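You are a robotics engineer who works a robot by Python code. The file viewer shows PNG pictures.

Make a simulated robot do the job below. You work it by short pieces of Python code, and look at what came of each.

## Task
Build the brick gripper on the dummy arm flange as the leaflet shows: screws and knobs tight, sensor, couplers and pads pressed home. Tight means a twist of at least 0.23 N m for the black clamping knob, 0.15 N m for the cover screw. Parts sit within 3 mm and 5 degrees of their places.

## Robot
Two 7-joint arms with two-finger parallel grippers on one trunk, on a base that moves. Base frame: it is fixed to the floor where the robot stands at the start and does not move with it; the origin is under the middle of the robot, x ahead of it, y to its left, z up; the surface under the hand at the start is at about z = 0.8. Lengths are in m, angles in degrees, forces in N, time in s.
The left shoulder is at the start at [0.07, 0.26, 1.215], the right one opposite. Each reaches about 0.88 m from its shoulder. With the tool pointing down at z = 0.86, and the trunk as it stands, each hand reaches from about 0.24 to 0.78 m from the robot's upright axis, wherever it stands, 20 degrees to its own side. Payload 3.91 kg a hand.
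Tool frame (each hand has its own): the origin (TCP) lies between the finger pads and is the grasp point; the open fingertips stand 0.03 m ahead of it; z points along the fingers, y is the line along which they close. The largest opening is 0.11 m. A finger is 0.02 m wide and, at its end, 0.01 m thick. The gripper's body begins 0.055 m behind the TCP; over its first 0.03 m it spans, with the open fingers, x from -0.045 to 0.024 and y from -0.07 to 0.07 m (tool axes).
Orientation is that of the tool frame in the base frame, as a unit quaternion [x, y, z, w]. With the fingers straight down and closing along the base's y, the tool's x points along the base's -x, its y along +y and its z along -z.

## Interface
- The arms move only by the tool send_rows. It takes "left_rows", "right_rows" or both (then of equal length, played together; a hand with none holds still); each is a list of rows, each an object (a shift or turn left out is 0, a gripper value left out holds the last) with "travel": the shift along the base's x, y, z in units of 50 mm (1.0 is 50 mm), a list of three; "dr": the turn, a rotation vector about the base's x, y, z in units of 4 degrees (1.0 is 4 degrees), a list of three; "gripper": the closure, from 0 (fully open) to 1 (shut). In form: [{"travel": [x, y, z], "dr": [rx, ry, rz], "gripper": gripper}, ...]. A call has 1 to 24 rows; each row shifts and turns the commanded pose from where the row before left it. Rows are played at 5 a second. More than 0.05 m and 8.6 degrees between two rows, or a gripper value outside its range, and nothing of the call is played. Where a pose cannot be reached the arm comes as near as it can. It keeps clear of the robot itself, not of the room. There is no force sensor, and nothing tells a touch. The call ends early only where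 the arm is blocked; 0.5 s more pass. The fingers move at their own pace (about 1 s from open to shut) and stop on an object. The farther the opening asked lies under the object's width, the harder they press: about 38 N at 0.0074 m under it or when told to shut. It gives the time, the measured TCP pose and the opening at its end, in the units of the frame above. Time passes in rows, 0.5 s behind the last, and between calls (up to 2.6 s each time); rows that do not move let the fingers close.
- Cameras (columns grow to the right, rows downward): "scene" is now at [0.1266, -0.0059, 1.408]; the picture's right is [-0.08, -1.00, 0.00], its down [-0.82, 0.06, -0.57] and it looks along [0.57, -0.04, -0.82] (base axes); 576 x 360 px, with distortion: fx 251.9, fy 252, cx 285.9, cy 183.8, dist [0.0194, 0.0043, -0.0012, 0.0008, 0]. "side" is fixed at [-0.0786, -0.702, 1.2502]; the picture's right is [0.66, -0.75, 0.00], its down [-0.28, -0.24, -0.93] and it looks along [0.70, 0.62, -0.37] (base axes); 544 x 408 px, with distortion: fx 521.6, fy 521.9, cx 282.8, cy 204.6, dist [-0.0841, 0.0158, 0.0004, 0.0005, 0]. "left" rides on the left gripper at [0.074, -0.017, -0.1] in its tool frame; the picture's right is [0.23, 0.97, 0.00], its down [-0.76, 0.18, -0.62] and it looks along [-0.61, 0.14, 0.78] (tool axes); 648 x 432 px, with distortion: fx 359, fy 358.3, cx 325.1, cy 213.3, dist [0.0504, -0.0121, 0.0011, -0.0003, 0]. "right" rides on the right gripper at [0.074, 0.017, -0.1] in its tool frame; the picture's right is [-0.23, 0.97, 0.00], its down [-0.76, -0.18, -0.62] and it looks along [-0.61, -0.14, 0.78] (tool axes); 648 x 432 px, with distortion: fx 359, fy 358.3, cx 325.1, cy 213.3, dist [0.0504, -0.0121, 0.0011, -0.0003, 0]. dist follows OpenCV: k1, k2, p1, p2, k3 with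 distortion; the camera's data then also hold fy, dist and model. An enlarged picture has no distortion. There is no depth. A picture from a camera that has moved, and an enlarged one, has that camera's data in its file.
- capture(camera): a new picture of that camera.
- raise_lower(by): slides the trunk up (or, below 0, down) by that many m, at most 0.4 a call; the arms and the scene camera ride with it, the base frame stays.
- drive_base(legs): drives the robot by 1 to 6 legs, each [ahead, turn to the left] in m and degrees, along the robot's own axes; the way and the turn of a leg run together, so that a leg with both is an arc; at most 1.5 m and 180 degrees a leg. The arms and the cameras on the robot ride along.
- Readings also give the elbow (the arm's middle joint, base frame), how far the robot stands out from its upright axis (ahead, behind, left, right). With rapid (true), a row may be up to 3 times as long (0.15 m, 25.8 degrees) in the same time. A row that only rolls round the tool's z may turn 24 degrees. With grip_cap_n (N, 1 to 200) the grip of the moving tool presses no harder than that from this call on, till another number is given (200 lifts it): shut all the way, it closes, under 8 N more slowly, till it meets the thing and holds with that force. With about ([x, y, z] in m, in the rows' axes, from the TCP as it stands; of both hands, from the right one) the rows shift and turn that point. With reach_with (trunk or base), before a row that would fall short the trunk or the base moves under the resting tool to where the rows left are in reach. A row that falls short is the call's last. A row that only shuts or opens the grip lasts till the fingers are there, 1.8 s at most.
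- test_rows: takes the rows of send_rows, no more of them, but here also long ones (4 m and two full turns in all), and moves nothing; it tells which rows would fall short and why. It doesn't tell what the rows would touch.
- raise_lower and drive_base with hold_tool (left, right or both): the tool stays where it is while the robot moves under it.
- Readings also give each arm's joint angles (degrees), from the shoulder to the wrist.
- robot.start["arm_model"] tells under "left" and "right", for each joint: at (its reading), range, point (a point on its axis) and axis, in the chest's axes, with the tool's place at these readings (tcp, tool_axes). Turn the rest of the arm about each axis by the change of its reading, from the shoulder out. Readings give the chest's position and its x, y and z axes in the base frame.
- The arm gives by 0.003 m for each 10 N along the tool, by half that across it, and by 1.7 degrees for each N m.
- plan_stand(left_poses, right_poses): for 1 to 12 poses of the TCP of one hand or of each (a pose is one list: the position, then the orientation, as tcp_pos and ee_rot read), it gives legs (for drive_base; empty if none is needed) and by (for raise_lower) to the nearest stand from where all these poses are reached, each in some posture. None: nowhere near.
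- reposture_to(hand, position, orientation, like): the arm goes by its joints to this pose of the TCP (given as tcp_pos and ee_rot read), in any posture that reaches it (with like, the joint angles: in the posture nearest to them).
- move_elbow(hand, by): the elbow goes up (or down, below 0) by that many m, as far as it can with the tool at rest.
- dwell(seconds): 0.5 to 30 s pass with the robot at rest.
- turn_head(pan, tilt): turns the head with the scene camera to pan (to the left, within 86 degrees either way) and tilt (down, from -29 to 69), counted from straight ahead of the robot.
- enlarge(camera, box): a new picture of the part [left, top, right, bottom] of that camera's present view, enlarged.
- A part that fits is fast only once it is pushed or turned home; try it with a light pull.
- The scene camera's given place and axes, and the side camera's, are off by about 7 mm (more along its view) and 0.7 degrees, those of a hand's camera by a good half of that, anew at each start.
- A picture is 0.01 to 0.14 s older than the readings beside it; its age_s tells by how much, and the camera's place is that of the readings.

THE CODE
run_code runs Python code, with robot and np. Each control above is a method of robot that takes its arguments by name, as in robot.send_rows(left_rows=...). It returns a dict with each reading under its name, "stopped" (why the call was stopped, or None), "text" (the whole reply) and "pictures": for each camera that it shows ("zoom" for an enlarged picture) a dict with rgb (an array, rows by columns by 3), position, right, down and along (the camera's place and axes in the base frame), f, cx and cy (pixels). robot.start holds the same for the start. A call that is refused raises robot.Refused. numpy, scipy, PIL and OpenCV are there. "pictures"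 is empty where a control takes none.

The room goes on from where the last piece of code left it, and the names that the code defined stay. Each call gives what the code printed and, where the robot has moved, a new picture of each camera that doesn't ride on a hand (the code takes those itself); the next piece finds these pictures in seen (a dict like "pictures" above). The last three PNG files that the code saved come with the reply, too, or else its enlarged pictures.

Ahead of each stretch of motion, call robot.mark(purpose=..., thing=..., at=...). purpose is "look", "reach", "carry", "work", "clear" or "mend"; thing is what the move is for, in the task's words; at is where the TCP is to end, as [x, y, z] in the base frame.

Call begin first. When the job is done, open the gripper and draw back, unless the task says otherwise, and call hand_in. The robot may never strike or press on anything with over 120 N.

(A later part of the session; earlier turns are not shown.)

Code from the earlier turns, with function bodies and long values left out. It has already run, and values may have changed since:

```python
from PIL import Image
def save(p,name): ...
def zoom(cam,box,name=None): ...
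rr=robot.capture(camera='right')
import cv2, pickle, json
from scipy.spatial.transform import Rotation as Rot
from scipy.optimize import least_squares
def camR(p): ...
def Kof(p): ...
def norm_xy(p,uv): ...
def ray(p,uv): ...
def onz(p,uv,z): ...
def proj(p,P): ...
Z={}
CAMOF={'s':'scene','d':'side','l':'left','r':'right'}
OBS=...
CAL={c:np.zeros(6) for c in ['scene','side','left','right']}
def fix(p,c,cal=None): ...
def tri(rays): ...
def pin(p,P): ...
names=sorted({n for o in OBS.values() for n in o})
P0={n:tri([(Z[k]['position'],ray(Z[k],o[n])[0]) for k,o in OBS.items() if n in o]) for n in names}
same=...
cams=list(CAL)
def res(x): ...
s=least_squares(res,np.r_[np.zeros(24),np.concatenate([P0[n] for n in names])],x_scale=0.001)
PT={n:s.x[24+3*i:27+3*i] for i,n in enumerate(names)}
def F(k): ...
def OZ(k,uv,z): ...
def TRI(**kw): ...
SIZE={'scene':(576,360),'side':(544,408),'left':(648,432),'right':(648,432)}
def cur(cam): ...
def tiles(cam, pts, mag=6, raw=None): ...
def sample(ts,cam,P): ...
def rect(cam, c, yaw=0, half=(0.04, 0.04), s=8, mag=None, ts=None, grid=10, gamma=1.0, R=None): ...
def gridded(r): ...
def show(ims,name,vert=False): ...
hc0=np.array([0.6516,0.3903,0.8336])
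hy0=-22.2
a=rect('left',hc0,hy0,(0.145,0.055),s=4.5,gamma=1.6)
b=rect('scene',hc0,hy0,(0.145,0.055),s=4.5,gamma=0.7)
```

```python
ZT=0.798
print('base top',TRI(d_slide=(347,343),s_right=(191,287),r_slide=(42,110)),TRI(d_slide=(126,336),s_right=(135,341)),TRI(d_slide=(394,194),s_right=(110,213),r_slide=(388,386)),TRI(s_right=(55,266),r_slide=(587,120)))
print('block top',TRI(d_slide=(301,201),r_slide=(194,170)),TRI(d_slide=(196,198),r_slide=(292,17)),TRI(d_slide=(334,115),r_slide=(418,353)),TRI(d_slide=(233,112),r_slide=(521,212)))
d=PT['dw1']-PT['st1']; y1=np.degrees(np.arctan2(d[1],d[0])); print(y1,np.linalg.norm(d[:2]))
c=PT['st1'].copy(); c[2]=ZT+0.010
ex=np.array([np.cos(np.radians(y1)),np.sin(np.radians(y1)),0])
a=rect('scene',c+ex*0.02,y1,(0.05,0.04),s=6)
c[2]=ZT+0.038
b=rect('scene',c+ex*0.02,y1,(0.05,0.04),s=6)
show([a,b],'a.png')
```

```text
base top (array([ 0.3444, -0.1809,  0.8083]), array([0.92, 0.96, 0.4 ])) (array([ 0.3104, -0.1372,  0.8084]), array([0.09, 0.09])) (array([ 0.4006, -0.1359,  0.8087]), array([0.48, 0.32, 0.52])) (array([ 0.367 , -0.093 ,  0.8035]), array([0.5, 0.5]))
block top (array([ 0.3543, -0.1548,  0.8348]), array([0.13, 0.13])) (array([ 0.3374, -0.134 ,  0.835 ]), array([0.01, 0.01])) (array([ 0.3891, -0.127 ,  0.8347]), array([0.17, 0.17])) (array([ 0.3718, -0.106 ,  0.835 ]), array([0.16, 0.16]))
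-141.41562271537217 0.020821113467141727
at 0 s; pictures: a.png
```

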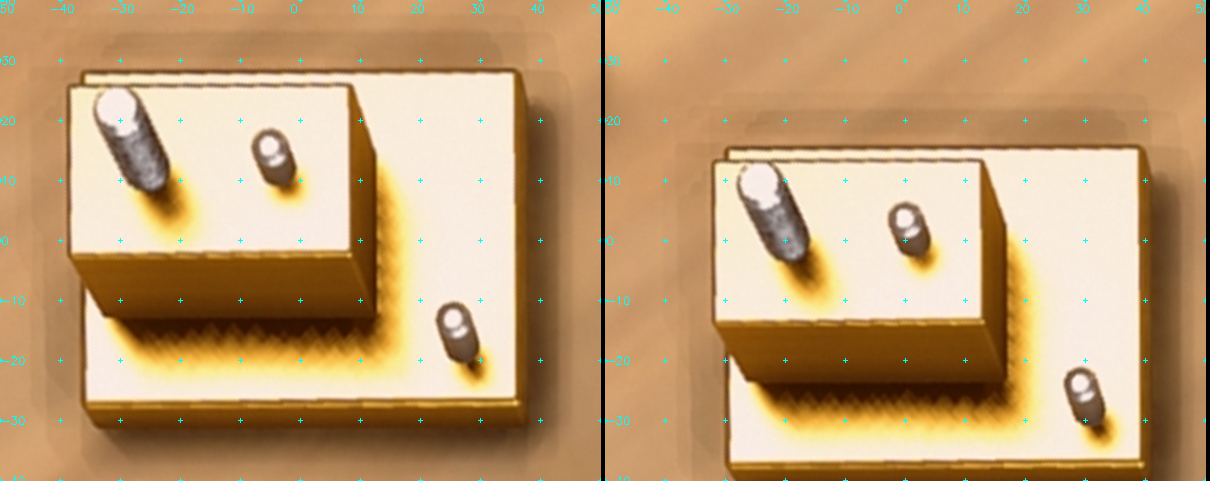

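```python
Z['d_fing']=zoom('side',[125,60,245,160],'a.png')
Z['d_body']=zoom('side',[0,0,272,240],'b.png')
Z['s_fing']=zoom('scene',[290,130,400,200],'c.png')
```

```text
at 0 s; pictures: a.png, b.png, c.png
```

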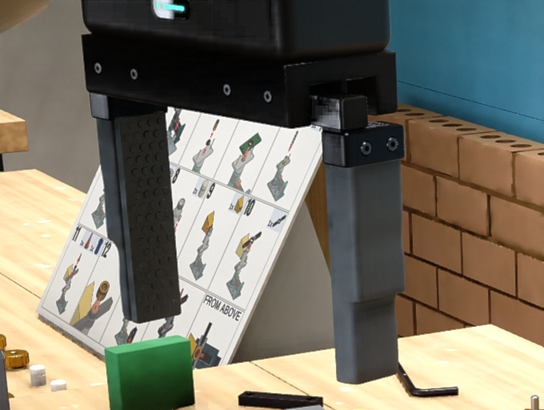

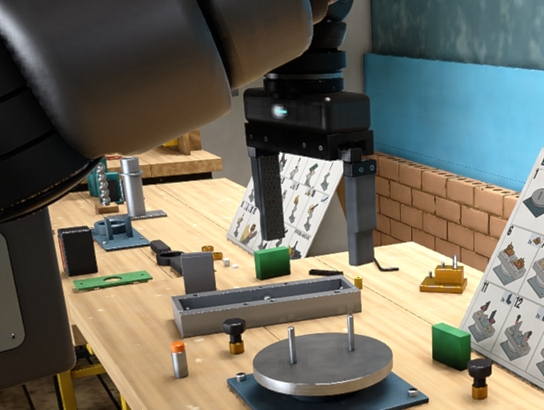

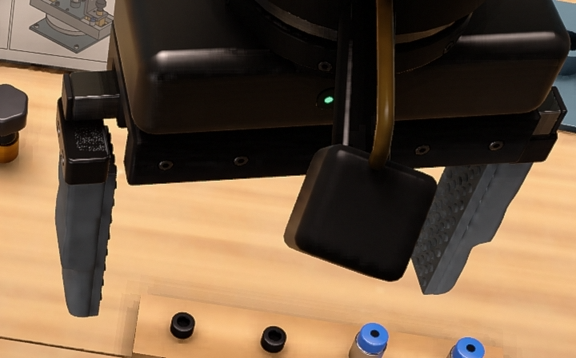

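```python
ST=robot.start
def tcp(h,st=None):
    st=st or ST
    return np.array(st[h+'_tcp_pos'],float),Rot.from_quat(st[h+'_ee_rot']).as_matrix()
for h in ['left','right']:
    p,R=tcp(h); c=robot.capture(camera=h)['pictures'][h]
    print(h,p,ST[h+'_ee_rot'],(np.array(c['position'])-p)@R,'\n',camR(c)@R)
ims=[]
for h in ['right','left']:
    p,R=tcp(h)
    ims.append(rect(h,p+R@np.array([0.01,0,0.005]),half=(0.08,0.035),s=7,R=(R[:,1],-R[:,2]),gamma=0.6,grid=5))
show(ims,'a.png',True)
p,R=tcp('right')
a=rect('side',p+R@np.array([0.01,0,-0.01]),half=(0.08,0.05),s=6,R=(R[:,1],-R[:,2]),gamma=0.6,grid=10)
b=rect('scene',p+R@np.array([0.01,0,-0.01]),half=(0.08,0.05),s=6,R=(R[:,1],-R[:,2]),gamma=0.6,grid=10)
show([a,b],'b.png',True)
```

```text
left [0.544  0.3236 1.1752] [0.0, 1.0, 0.0, 0.0] [ 0.0731 -0.0157 -0.1003] 
 [[ 0.2276  0.9738 -0.0002]
 [-0.7617  0.178  -0.623 ]
 [-0.6066  0.142   0.7822]]
right [ 0.3673 -0.1191  1.0836] [0.0, 1.0, 0.0, -0.001] [ 0.0746  0.0168 -0.1009] 
 [[-0.226   0.9741 -0.0001]
 [-0.7608 -0.1765 -0.6246]
 [-0.6085 -0.1411  0.781 ]]
at 0 s; pictures: a.png, b.png
```

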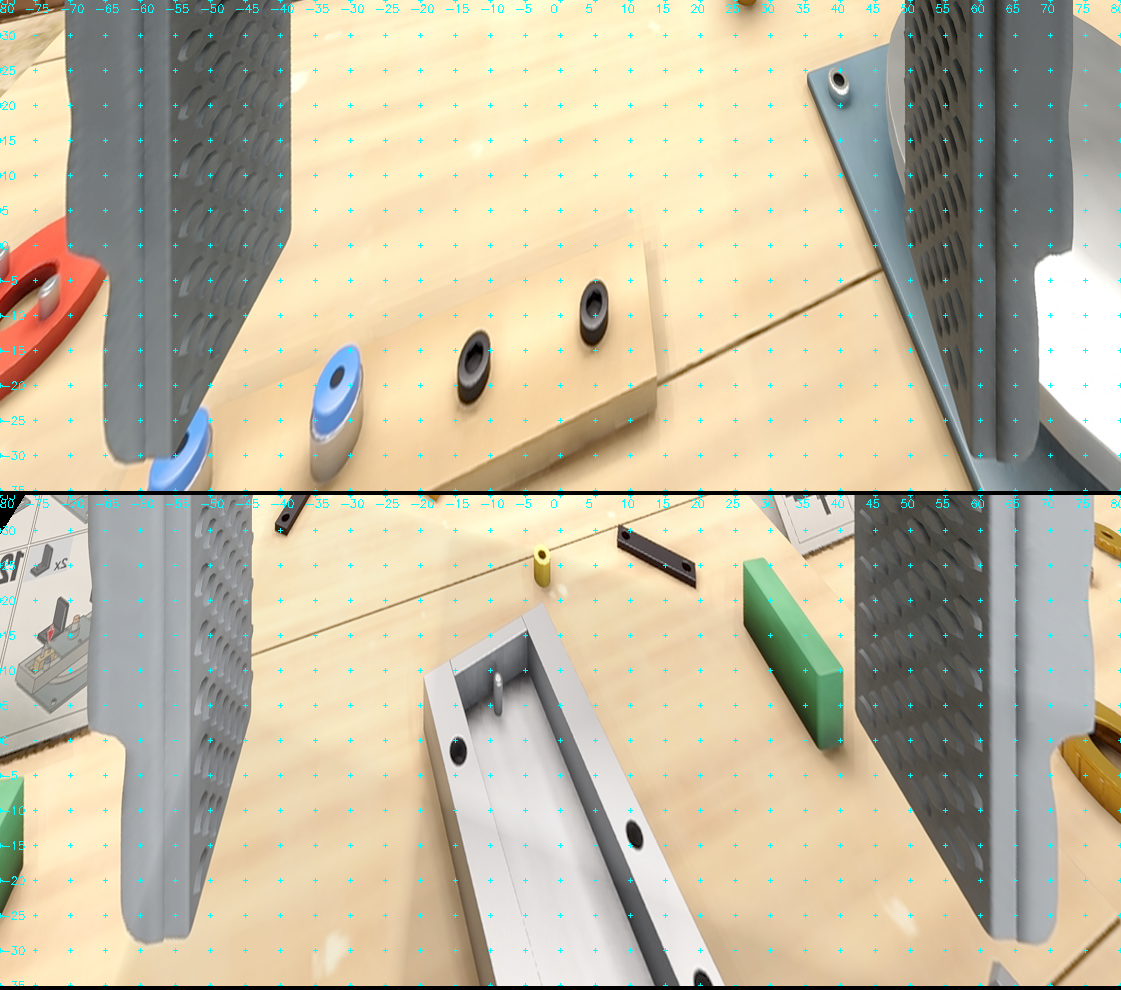

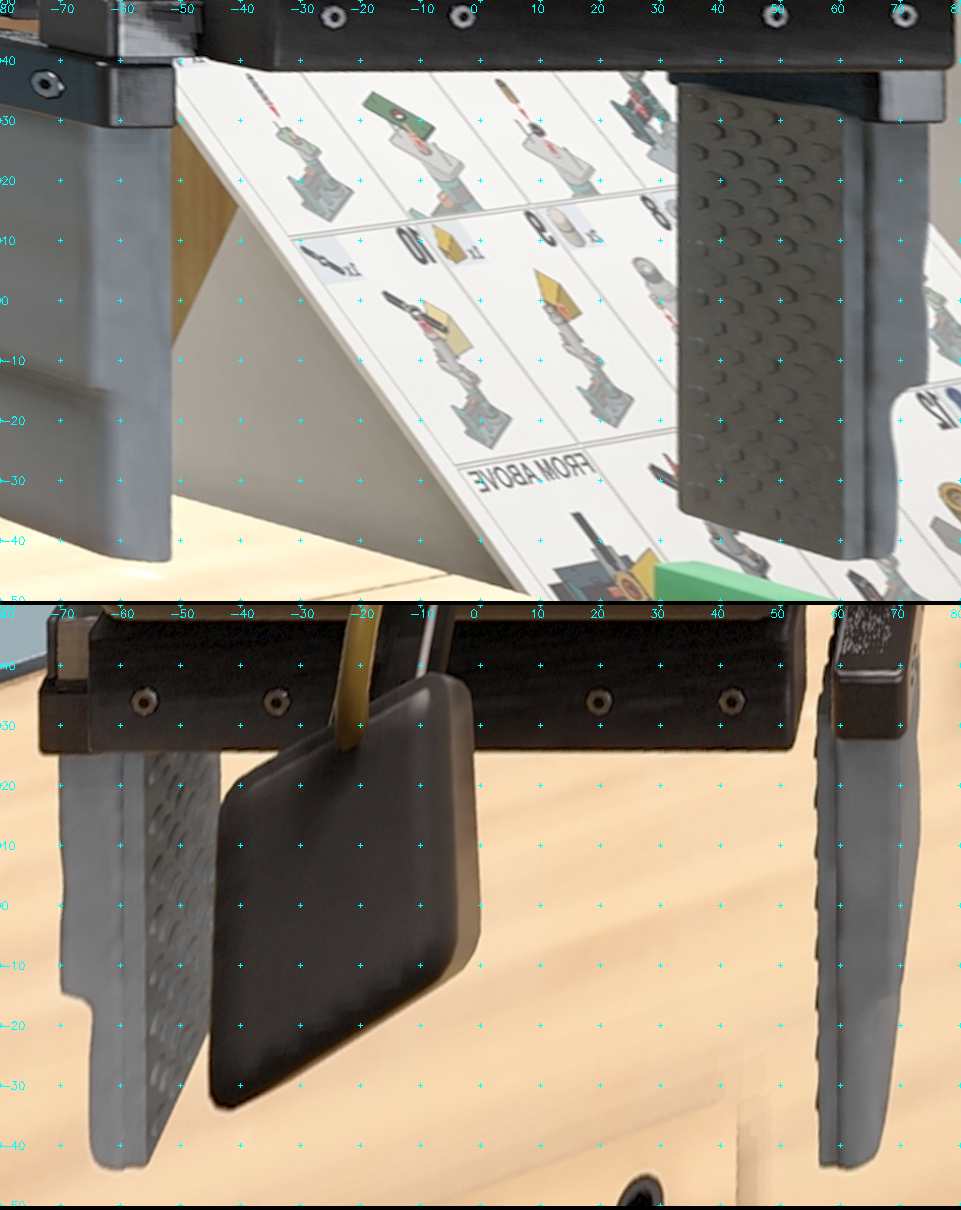

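```python
Z['r_f1']=zoom('right',[130,150,238,222]); Z['r_f2']=zoom('right',[430,88,538,160])
Z['l_f1']=zoom('left',[120,88,228,160]); Z['l_f2']=zoom('left',[425,152,533,224])
def g(k,gm=0.6): return (255*(Z[k]['rgb']/255.)**gm).astype(np.uint8)
show([g('r_f1'),g('r_f2')],'a.png'); show([g('l_f1'),g('l_f2')],'b.png')
Z['d_f']=zoom('side',[135,95,225,163]); Z['s_f']=zoom('scene',[294,145,390,205])
show([g('d_f'),g('s_f')],'c.png')
```

```text
at 0 s; pictures: a.png, b.png, c.png
```

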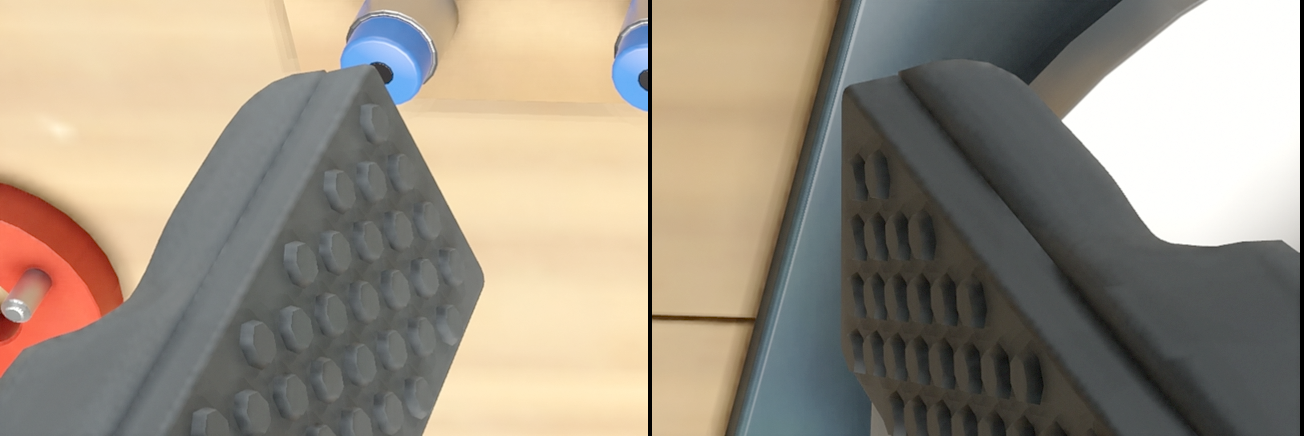

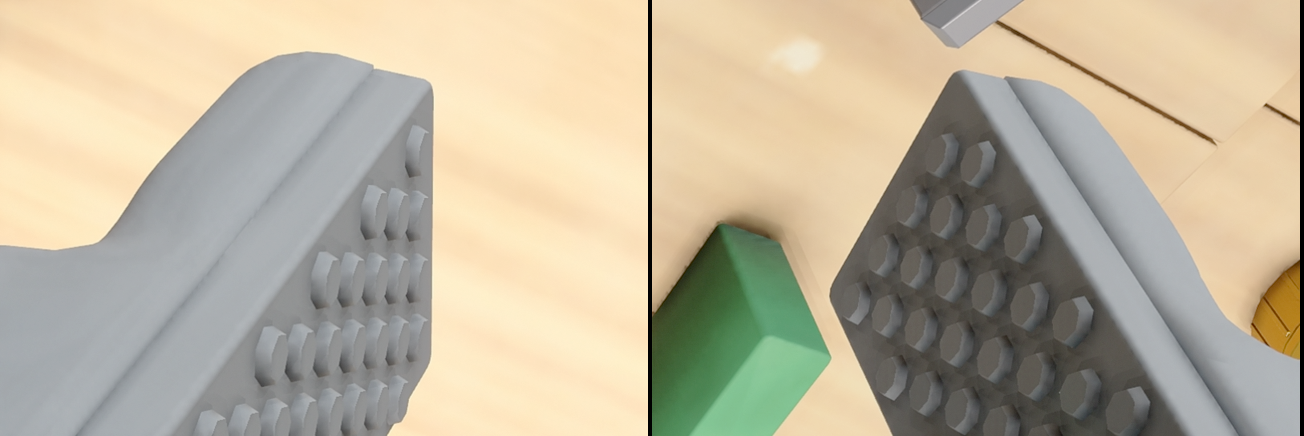

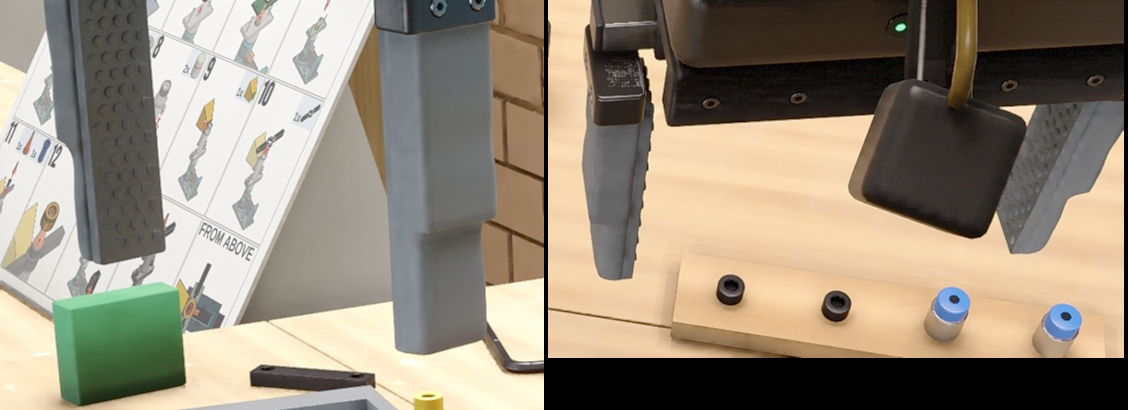

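```python
def mountR(h):
    sg=1 if h=='right' else -1
    az=np.arctan2(0.226,0.9741)*sg; al=np.array([-0.6231*np.cos(az),-0.6231*np.sin(az),np.sqrt(1-0.6231**2)])
    ri=np.array([-np.sin(az),np.cos(az),0]); return np.array([ri,np.cross(al,ri),al])
def mountP(h): return np.array([0.074,0.0172*(1 if h=='right' else -1),-0.1])
def ortho(R):
    u,s,vt=np.linalg.svd(R); return u@vt
def tool_from_cam(p,h):
    R=ortho(camR(p).T@mountR(h)); return np.array(p['position'])-R@mountP(h),R
for h,k in [('left','l_f1'),('right','r_f1')]:
    p,R=tool_from_cam(Z[k],h); print(h,p,Rot.from_matrix(R).as_quat())
POSE={k:CAMOF[k[0]]+'0' for k in Z}   # pose id of each picture
FOBS=[('r_f1','right0',(1,-1),0.11,(372,63)),('r_f1','right0',(-1,-1),0.11,(486,279)),('r_f2','right0',(1,1),0.11,(190,87)),('r_f2','right0',(-1,1),0.11,(189,360)),
('l_f1','left0',(1,-1),0.11,(433,80)),('l_f1','left0',(-1,-1),0.11,(432,362)),('l_f2','left0',(1,1),0.11,(306,68)),('l_f2','left0',(-1,1),0.11,(176,293)),
('d_f','right0',(1,1),0.11,(101,264)),('d_f','right0',(-1,1),0.11,(166,254)),('s_f','right0',(1,1),0.11,(85,276)),('s_f','right0',(1,-1),0.11,(464,254))]
PD={}; FG=np.array([0.010,0.001,0.030])
DIST=[('bFL','bFR',0.16),('bNL','bNR',0.16),('bFL','bNL',0.16),('bFR','bNR',0.16),('h1','h6',np.hypot(0.2,0.077)),('sc1','co2',None)][:5]
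PSIG=(0.0004,np.radians(0.1))
def posed(p,pid,d):
    # apply a pose correction (base axes, about the TCP for hand cameras)
    cam=pid.rstrip('0123456789'); q=dict(p)
    o=tool_from_cam(p,cam)[0] if cam in('left','right') else np.array(p['position'])
    Rd=Rot.from_rotvec(d[3:]).as_matrix()
    q['position']=o+d[:3]+Rd@(np.array(p['position'])-o); q['right'],q['down'],q['along']=camR(p)@Rd.T
    return q
def bundle(verbose=True):
    global FG
    names=sorted({n for o in OBS.values() for n in o})
    for n in names:
        if n not in PT: PT[n]=tri([(F(k)['position'],ray(F(k),o[n])[0]) for k,o in OBS.items() if n in o])
    keys=set(OBS)|{f[0] for f in FOBS}
    pids=sorted({POSE[k] for k in keys}-{'side0','scene0'}); rep={POSE[k]:k for k in keys}
    n0=27+6*len(pids)
    def res(x,det=False):
        cal={c:x[6*i:6*i+6] for i,c in enumerate(cams)}; fg=x[24:27]
        pd={p:x[27+6*i:33+6*i] for i,p in enumerate(pids)}
        P={n:x[n0+3*i:n0+3+3*i] for i,n in enumerate(names)}
        pp={p:(posed(Z[rep[p]],p,pd[p]) if p in pd else Z[rep[p]]) for p in rep}
        Q={p:fix(pp[p],p.rstrip('0123456789'),cal[p.rstrip('0123456789')]) for p in rep}
        def pq(k):
            q=dict(Q[POSE[k]]); q.update(f=Z[k]['f'],fy=Z[k].get('fy',Z[k]['f']),cx=Z[k]['cx'],cy=Z[k]['cy']); return q
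        r=[]
        for k,o in OBS.items():
            e=(pin(pq(k),[P[n] for n in o])-np.array(list(o.values()))); r+=list(e.ravel()/WT.get(k,1.0))
            if det and np.abs(e).max()>det: print(k,{n:np.round(v,1).tolist() for n,v in zip(o,e) if np.abs(v).max()>det})
        for k,pid,(sx,sy),gap,uv in FOBS:
            tp,tR=tool_from_cam(pp[pid],pid.rstrip('0123456789'))
            e=pin(pq(k),tp+tR@np.array([sx*fg[0],sy*(gap/2+fg[1]),fg[2]]))[0]-uv; r+=list(e/2.0)
            if det and np.abs(e).max()>det: print(k,sx,sy,e)
        for c in cams:
            s=(0.005,np.radians(0.5)) if c in('scene','side') else (0.0025,np.radians(0.3))
            r+=list(cal[c][:3]/s[0])+list(cal[c][3:]/s[1])
        r+=list((fg-[0.010,0.001,0.030])/[0.001,0.001,0.0005])
        for p in pids: r+=list(pd[p][:3]/PSIG[0])+list(pd[p][3:]/PSIG[1])
        for g_ in same:
            z=np.array([P[n][2] for n in g_]); r+=list((z-z.mean())/0.0001)
        for a,b,d in DIST: r.append((np.linalg.norm(P[a]-P[b])-d)/0.0004)
        return np.array(r)
    x0=np.concatenate([CAL[c] for c in cams]+[FG]+[PD.get(p,np.zeros(6)) for p in pids]+[PT[n] for n in names])
    s=least_squares(res,x0,x_scale=0.001,loss='soft_l1',f_scale=2.0,max_nfev=25)
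    for i,c in enumerate(cams): CAL[c]=s.x[6*i:6*i+6]
    FG=s.x[24:27]
    for i,p in enumerate(pids): PD[p]=s.x[27+6*i:33+6*i]
    for i,n in enumerate(names): PT[n]=s.x[n0+3*i:n0+3+3*i]
    if verbose:
        print('rms',np.sqrt(np.mean(s.fun**2))); res(s.x,2.5)
        for c in cams: print(c,CAL[c][:3]*1000,np.degrees(CAL[c][3:]))
        print('FG',FG*1000)
        for p in pids: print(p,PD[p][:3]*1000,np.degrees(PD[p][3:]))
WT={}
bundle()
for n in ['bFL','bNR','pN','pF','hc','h2','h5','k1a','y1','dp1']: print(n,PT[n])
```

```text
left [0.5449 0.3252 1.1755] [-0.0008  1.      0.0001 -0.0001]
right [ 0.3669 -0.1195  1.0846] [-0.      1.     -0.0002 -0.0001]
rms 0.5047132648916925
r_f2 -1 1 [-0.1    -4.0463]
d_f -1 1 [ 0.2881 -3.4942]
scene [  1.7367  -0.7835 -11.6642] [ 0.4842  0.0205 -0.0782]
side [0.8555 0.0533 0.9013] [-0.1481  0.3897 -0.2301]
left [-3.4728  1.4762  4.0484] [-0.0253 -0.2532 -0.2598]
right [-0.6395  3.0692 -3.7923] [-0.1863  0.2303  0.0848]
FG [ 9.787   0.9231 30.1619]
left0 [-0.1776 -0.0145  0.0229] [-0.0077  0.0175 -0.0232]
right0 [ 0.1959  0.0242 -0.0634] [ 0.0806 -0.0241 -0.0637]
bFL [0.6258 0.1468 0.816 ]
bNR [0.4293 0.0332 0.816 ]
pN [0.4903 0.1    0.8955]
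pF [0.5644 0.0802 0.8955]
hc [0.6538 0.3862 0.8303]
h2 [0.6393 0.3506 0.8363]
h5 [0.6688 0.4218 0.8363]
k1a [0.8775 0.1546 0.8084]
y1 [ 0.4425 -0.1276  0.82  ]
dp1 [ 0.5038 -0.3976  0.8247]
at 0 s; pictures: none, as the robot has not moved
```

```python
ZT=0.8005
_fix0=fix
def F(k):
    pid=POSE.get(k,CAMOF[k[0]]+'0'); p=Z[k]
    if pid in PD: p=posed(p,pid,PD[pid])
    return fix(p,CAMOF[k[0]])
def pr(n,t): print(n,t[0],'h=%.1f'%((t[0][2]-ZT)*1000),t[1])
pr('bush top',TRI(d_sens=(232,329),s_near=(408,281)))
pr('sensor top',TRI(d_sens=(137,102),s_near=(127,186)))
pr('knob2 top',TRI(d_sens=(306,36),s_near=(128,59)))
pr('cover hole a',TRI(d_cover=(267,293),s_cov=(312,145)))
pr('cover hole b',TRI(d_cover=(360,260),s_cov=(312,106)))
pr('cover corner',TRI(d_cover=(247,324),s_cov=(326,165)))
pr('cover corner2',TRI(d_cover=(511,228),s_cov=(323,55)))
pr('jaw1 top a',TRI(d_jaw=(187,138),r_jaw=(103,208)))
pr('jaw1 top b',TRI(d_jaw=(213,134),r_jaw=(107,245)))
pr('jaw1 top c',TRI(d_jaw=(139,37),r_jaw=(387,299)))
pr('jaw1 top d',TRI(d_jaw=(164,34),r_jaw=(387,336)))
pr('jaw1 sh a',TRI(d_jaw=(185,160),r_jaw=(108,186)))
pr('jaw1 sh c',TRI(d_jaw=(132,52),r_jaw=(412,286)))
pr('jaw1 bot a',TRI(d_jaw=(183,390),r_jaw=(320,85)))
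pr('jaw1 bot c',TRI(d_jaw=(132,272),r_jaw=(568,173)))
pr('jaw1 foot',TRI(d_jaw=(382,328),r_jaw=(304,340)))
pr('jaw1 foot2',TRI(d_jaw=(321,212),r_jaw=(541,415)))
pr('jaw1 hole',TRI(d_jaw=(305,273),r_jaw=(427,328)))
pr('pad1 a',TRI(d_knob=(153,88),l_fl=(232,349)))
pr('pad1 b',TRI(d_knob=(190,77),l_fl=(234,402)))
pr('pad1 c',TRI(d_knob=(259,131),l_fl=(33,293)))
pr('pad1 d',TRI(d_knob=(296,118),l_fl=(39,347)))
pr('pad2 a',TRI(s_jaw2=(222,97),l_far2=(563,114)))
pr('pad2 b',TRI(s_jaw2=(248,100),l_far2=(604,129)))
Z['s_k1']=zoom('scene',[235,125,331,185],'a.png')
Z['r_k1']=zoom('right',[360,200,468,272],'b.png')
Z['l_jaw']=zoom('left',[425,95,533,167],'c.png')
```

```text
bush top [0.3724 0.1019 0.8175] h=17.0 [0.21 0.21]
sensor top [0.4351 0.2701 0.8467] h=46.2 [0.77 0.77]
knob2 top [0.5306 0.2877 0.8468] h=46.3 [1.03 1.03]
cover hole a [ 0.6448 -0.4522  0.8063] h=5.8 [0.31 0.31]
cover hole b [ 0.6823 -0.4658  0.8064] h=5.9 [0.58 0.58]
cover corner [ 0.6248 -0.4549  0.8064] h=5.9 [0.63 0.63]
cover corner2 [ 0.7344 -0.4936  0.806 ] h=5.5 [1.02 1.02]
jaw1 top a [ 0.3323 -0.3591  0.8752] h=74.7 [0.14 0.14]
jaw1 top b [ 0.3378 -0.3628  0.8753] h=74.8 [0.23 0.23]
jaw1 top c [ 0.3576 -0.3212  0.8751] h=74.6 [0.01 0.01]
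jaw1 top d [ 0.3633 -0.3251  0.8751] h=74.6 [0.3 0.3]
jaw1 sh a [ 0.3302 -0.36    0.8702] h=69.7 [0.19 0.19]
jaw1 sh c [ 0.3576 -0.319   0.8697] h=69.2 [0.13 0.13]
jaw1 bot a [ 0.331  -0.3597  0.8003] h=-0.2 [0.26 0.26]
jaw1 bot c [ 0.3578 -0.3192  0.8004] h=-0.1 [0.19 0.19]
jaw1 foot [ 0.3747 -0.3897  0.8096] h=9.1 [0.27 0.27]
jaw1 foot2 [ 0.4021 -0.3487  0.8098] h=9.3 [0.14 0.14]
jaw1 hole [ 0.3785 -0.3617  0.81  ] h=9.5 [0.18 0.18]
pad1 a [0.6965 0.0698 0.8497] h=49.2 [0.15 0.15]
pad1 b [0.715  0.0681 0.8498] h=49.3 [0.44 0.44]
pad1 c [0.6912 0.0109 0.8496] h=49.1 [0.42 0.42]
pad1 d [0.7092 0.0091 0.8503] h=49.8 [0.73 0.73]
pad2 a [0.7332 0.5387 0.8729] h=72.4 [5.85 5.85]
pad2 b [0.7747 0.5761 0.8254] h=24.9 [5.23 5.23]
at 0 s; pictures: a.png, b.png, c.png
```

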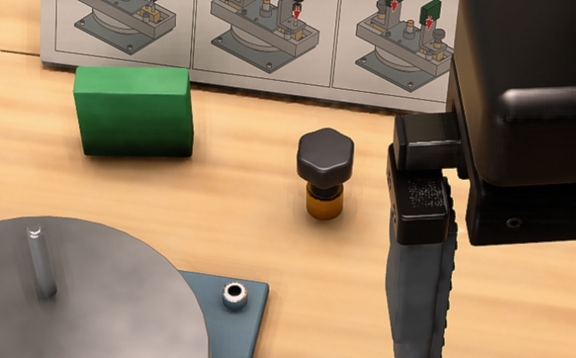

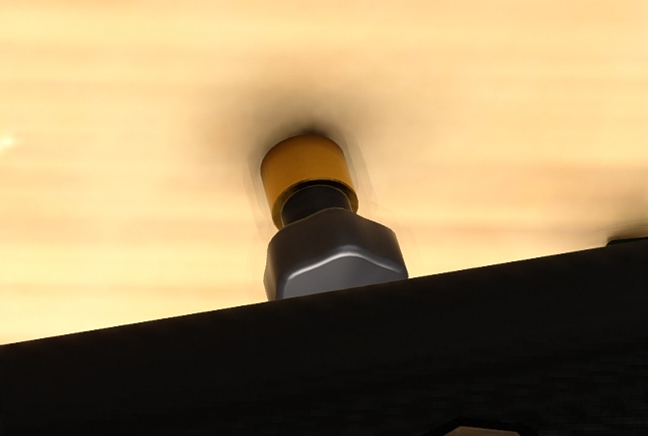

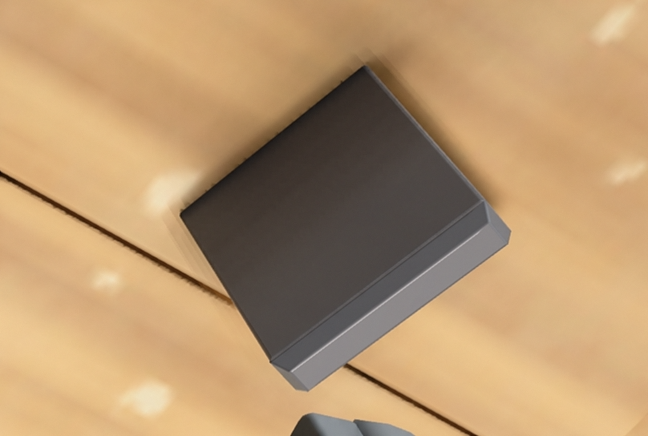

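```python
pr('knob1 top',TRI(d_knob=(328,223),s_k1=(325,148)))
print('jaw2',OZ('l_jaw',[(291,372),(308,390),(510,244),(493,219)],ZT+0.0747),OZ('l_jaw',[(180,214),(365,66)],ZT))
print('pad2',OZ('l_far2',[(563,114),(604,129),(520,238),(479,226)],ZT+0.0495),OZ('s_jaw2',[(222,97),(248,100),(292,38),(264,37)],ZT+0.0495))
def elev(cam,P,half=(0.02,0.03),s=8,zc=0.02,**k):
    p=cur(cam); d=np.array(P[:2])-p['position'][:2]; d/=np.linalg.norm(d); ex=np.array([d[1],-d[0],0])
    return rect(cam,[P[0],P[1],P[2]+zc if len(P)>2 else ZT+zc],half=half,s=s,R=(ex,np.array([0,0,1.])),grid=5,**k)
ims=[elev('side',P[:2],half=(0.017,0.032),gamma=0.7) for P in [(0.3724,0.1019),PT['y1'],PT['sc1'],PT['co2'],(0.4351,0.2701)]]
show(ims,'a.png')
k1=TRI(d_knob=(328,223),s_k1=(325,148))[0]
dc=(PT['dp1']+PT['dp2'])/2
ims=[elev('side',k1[:2],half=(0.02,0.032),gamma=0.6),elev('side',dc[:2],half=(0.032,0.032),gamma=0.7),elev('side',(0.6755,-0.4165),half=(0.025,0.032),gamma=0.7)]
show(ims,'b.png')
d=PT['dp1']-PT['dp2']; print(dc,np.linalg.norm(d),np.degrees(np.arctan2(d[1],d[0])))
ims=[rect('scene',[dc[0],dc[1],ZT+0.010],0,(0.032,0.032),s=7,grid=5),rect('side',[0.675,-0.4165,ZT+0.0058],-19.5,(0.065,0.058),s=5,gamma=0.8)]
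show(ims,'c.png')
```

```text
knob1 top [ 0.6497 -0.0587  0.8461] h=45.6 [0.22 0.22]
jaw2 [[0.6534 0.5337 0.8752]
 [0.6565 0.5392 0.8752]
 [0.6169 0.5622 0.8752]
 [0.6129 0.5561 0.8752]] [[0.6544 0.5314 0.8005]
 [0.6119 0.5557 0.8005]]
pad2 [[0.7524 0.5477 0.85  ]
 [0.7553 0.5652 0.85  ]
 [0.8128 0.5574 0.85  ]
 [0.8107 0.5394 0.85  ]] [[0.7545 0.5658 0.85  ]
 [0.7503 0.5477 0.85  ]
 [0.8102 0.5389 0.85  ]
 [0.8127 0.5585 0.85  ]]
[ 0.508  -0.4156  0.8247] 0.03695714817700648 103.22006505064202
at 0 s; pictures: a.png, b.png, c.png
```

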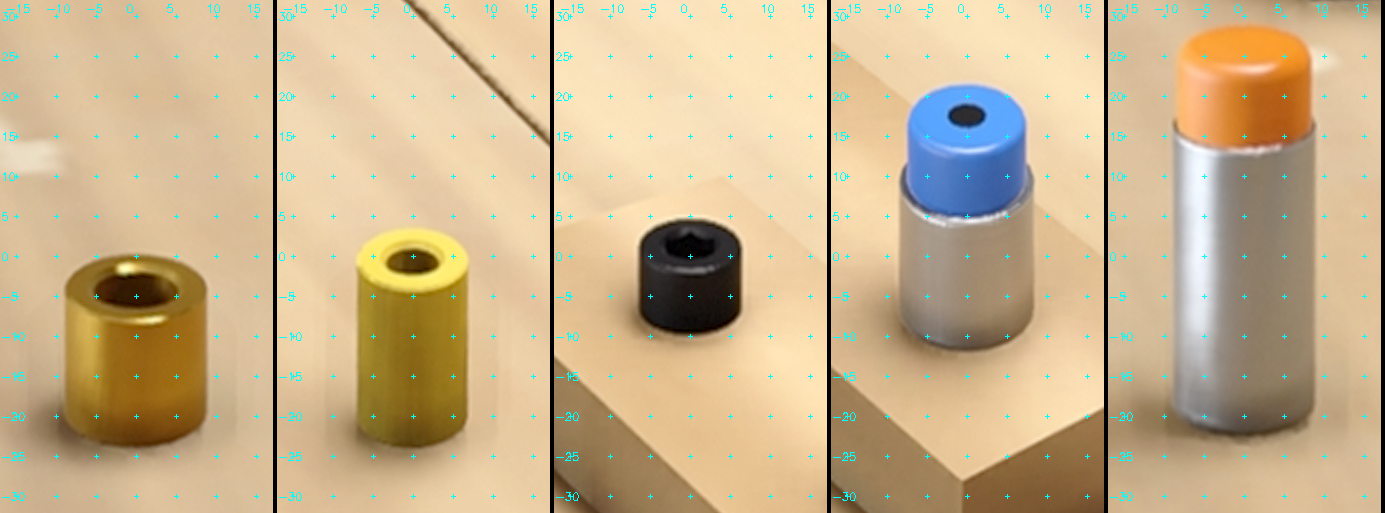

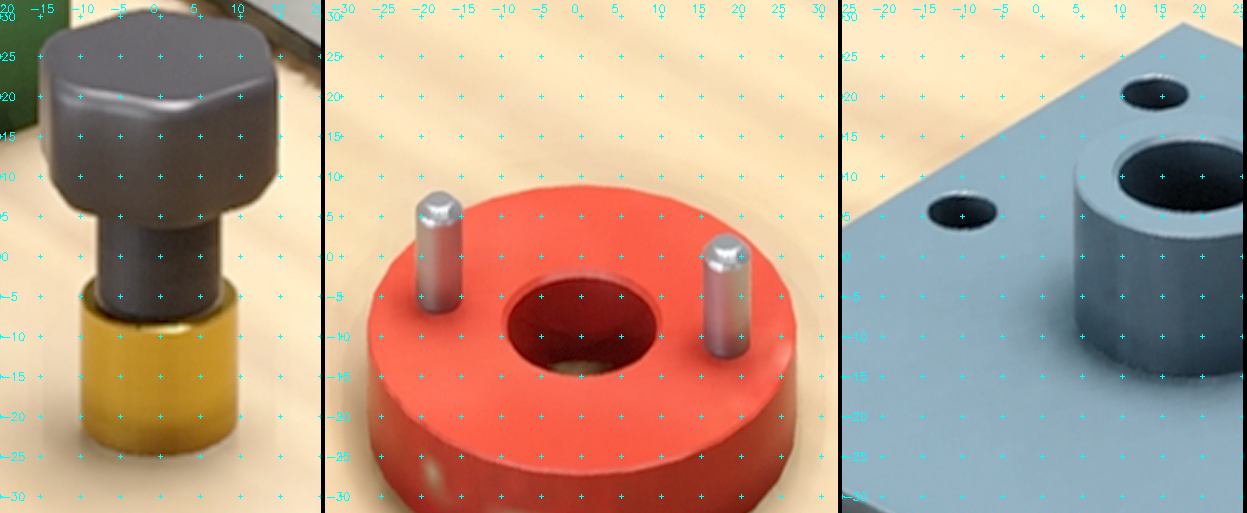

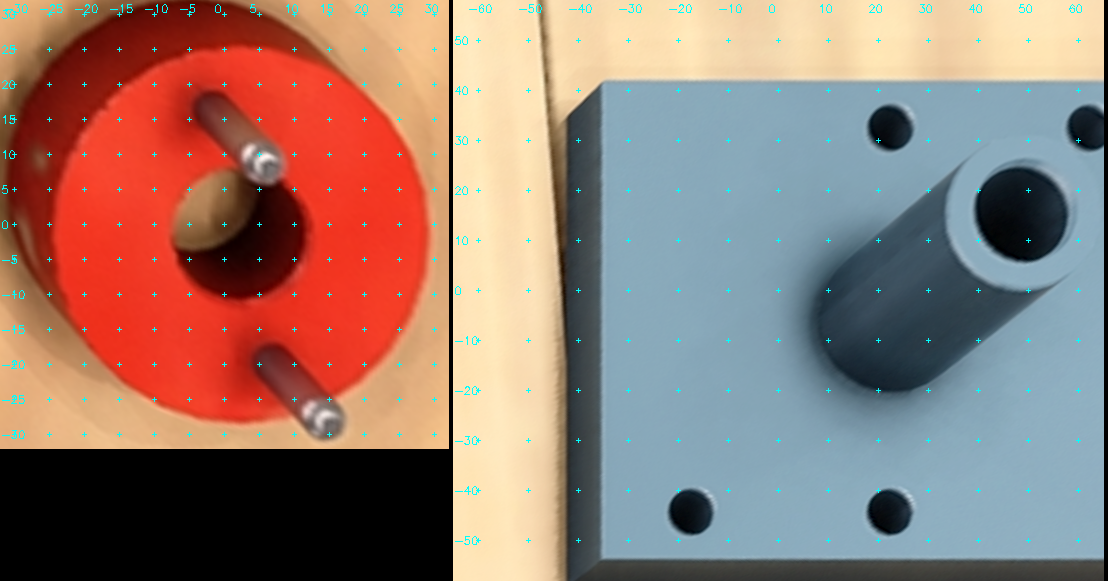

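```python
def ang(d): return np.degrees(np.arctan2(d[1],d[0]))
def uv2(a): return np.array([np.cos(np.radians(a)),np.sin(np.radians(a)),0])
k1=(PT['k1a']+PT['k1b'])/2; k2=(PT['k2a']+PT['k2b'])/2
a1=ang(PT['k1b']-PT['k1a']); a2=ang(PT['k2b']-PT['k2a']); print(k1,a1,k2,a2,np.linalg.norm(PT['k1b']-PT['k1a']),np.linalg.norm(PT['k2b']-PT['k2a']))
ims=[rect('left',k1,a1,(0.04,0.018),s=8,gamma=0.5,grid=5),rect('left',k2,a2,(0.04,0.018),s=8,gamma=0.5,grid=5)]
ims2=[rect('scene',k1,a1,(0.04,0.018),s=8,gamma=0.5,grid=5),rect('scene',k2,a2,(0.04,0.018),s=8,gamma=0.5,grid=5)]
show([np.hstack([gridded(i) for i in ims]),np.hstack([gridded(i) for i in ims2])],'a.png',True)
Z['s_lf']=zoom('scene',[215,25,311,85]); Z['s_lf2']=zoom('scene',[205,95,301,155]); Z['d_lf']=zoom('side',[280,72,370,140]); Z['d_lf2']=zoom('side',[235,145,325,213])
show([Z['s_lf']['rgb'],Z['d_lf']['rgb']],'b.png'); show([Z['s_lf2']['rgb'],Z['d_lf2']['rgb']],'c.png')
```

```text
[0.9001 0.1623 0.8084] 18.68139329250114 [0.8514 0.4899 0.8084] -61.87864025928381 0.04763083361701126 0.04794906834438268
at 0 s; pictures: a.png, b.png, c.png
```

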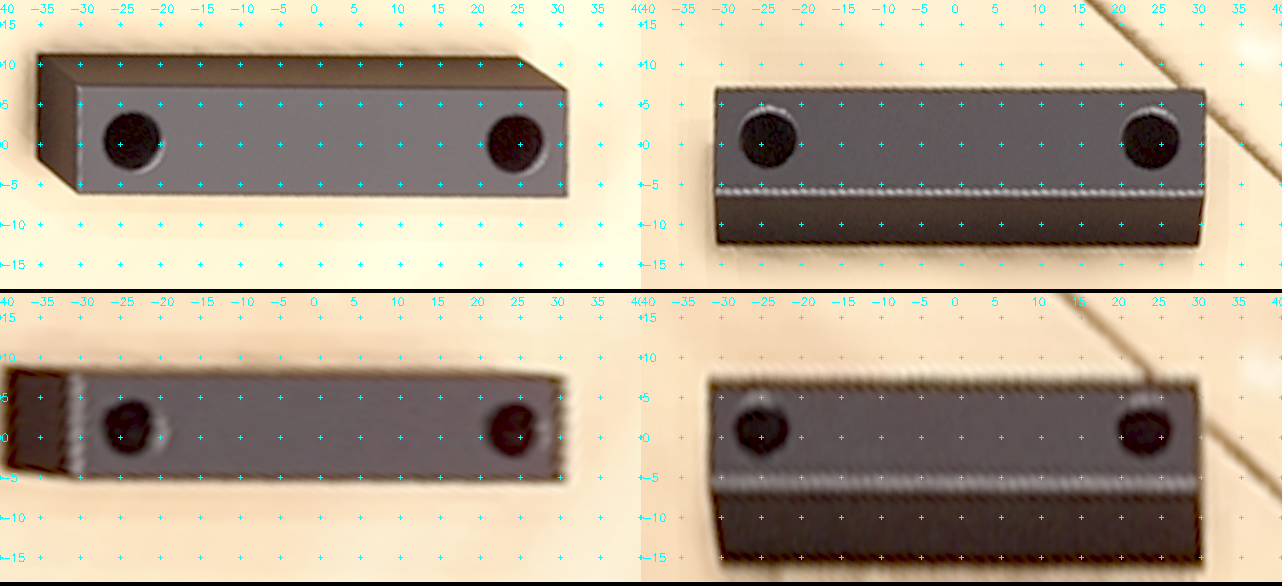

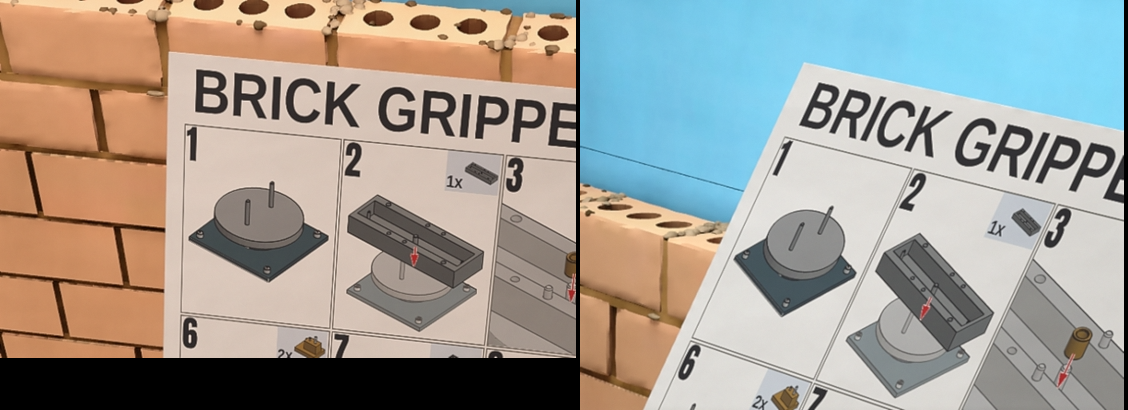

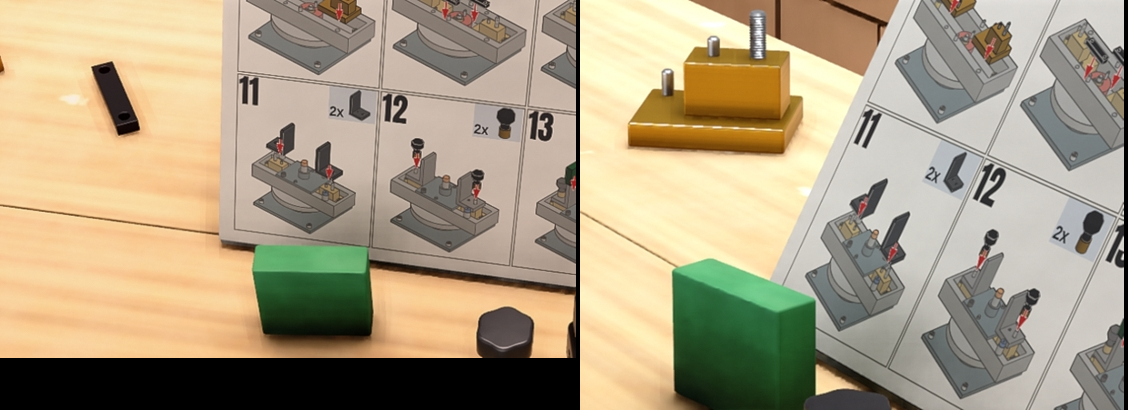

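```python
TL=TRI(s_lf=(169,51),d_lf=(225,63)); print(TL)
A=TRI(s_lf=(184,124),d_lf=(783-580,139));B=TRI(s_lf=(342,141),d_lf=(911-580,173));C=TRI(s_lf2=(237,73),d_lf2=(866-580,105));D=TRI(s_lf2=(381,89),d_lf2=(977-580,166)); E=TRI(s_lf=(504,156),d_lf=(1050-580,205))
print(A,B,C,D,E)
BLc=OZ('s_lf2',(219,240),ZT+0.004); print(BLc, OZ('d_all',[(386,267)],ZT+0.003))
BR=OZ('d_all',(386,267),ZT+0.003)
lex=BR-BLc; lex[2]=0; print(np.linalg.norm(lex),ang(lex)); lex/=np.linalg.norm(lex)
ley=TL[0]-BLc; ley-=lex*(ley@lex); print(np.linalg.norm(ley),ley); ley/=np.linalg.norm(ley)
def lf(u,v,half,s,cam='side'): return rect(cam,BLc+lex*u+ley*v,half=half,s=s,R=(lex,ley),grid=0,mag=6,gamma=0.8)
show([lf(0.375,0.045,(0.045,0.045),7),lf(0.29,0.045,(0.045,0.045),7)],'a.png')
show([lf(0.29,0.21,(0.045,0.045),7),lf(0.375,0.21,(0.045,0.045),7)],'b.png')
show([lf(0.046,0.127,(0.045,0.045),7,'scene'),lf(0.128,0.127,(0.045,0.045),7,'scene')],'c.png')
```

```text
(array([0.9142, 0.0572, 1.0645]), array([0.53, 0.53]))
(array([0.8965, 0.0531, 1.0376]), array([0.93, 0.93])) (array([ 0.8754, -0.0243,  1.0369]), array([0.99, 0.99])) (array([0.8116, 0.0755, 0.8858]), array([0.44, 0.44])) (array([ 0.7887, -0.0019,  0.8855]), array([2.98, 2.98])) (array([ 0.8519, -0.1017,  1.0386]), array([1.02, 1.02]))
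[0.7685 0.0957 0.8045] [ 0.6626 -0.3021  0.8035]
0.41157197538947027 -104.91212912081933
0.30046219073967745 [ 0.1456 -0.0388  0.26  ]
at 0 s; pictures: a.png, b.png, c.png
```

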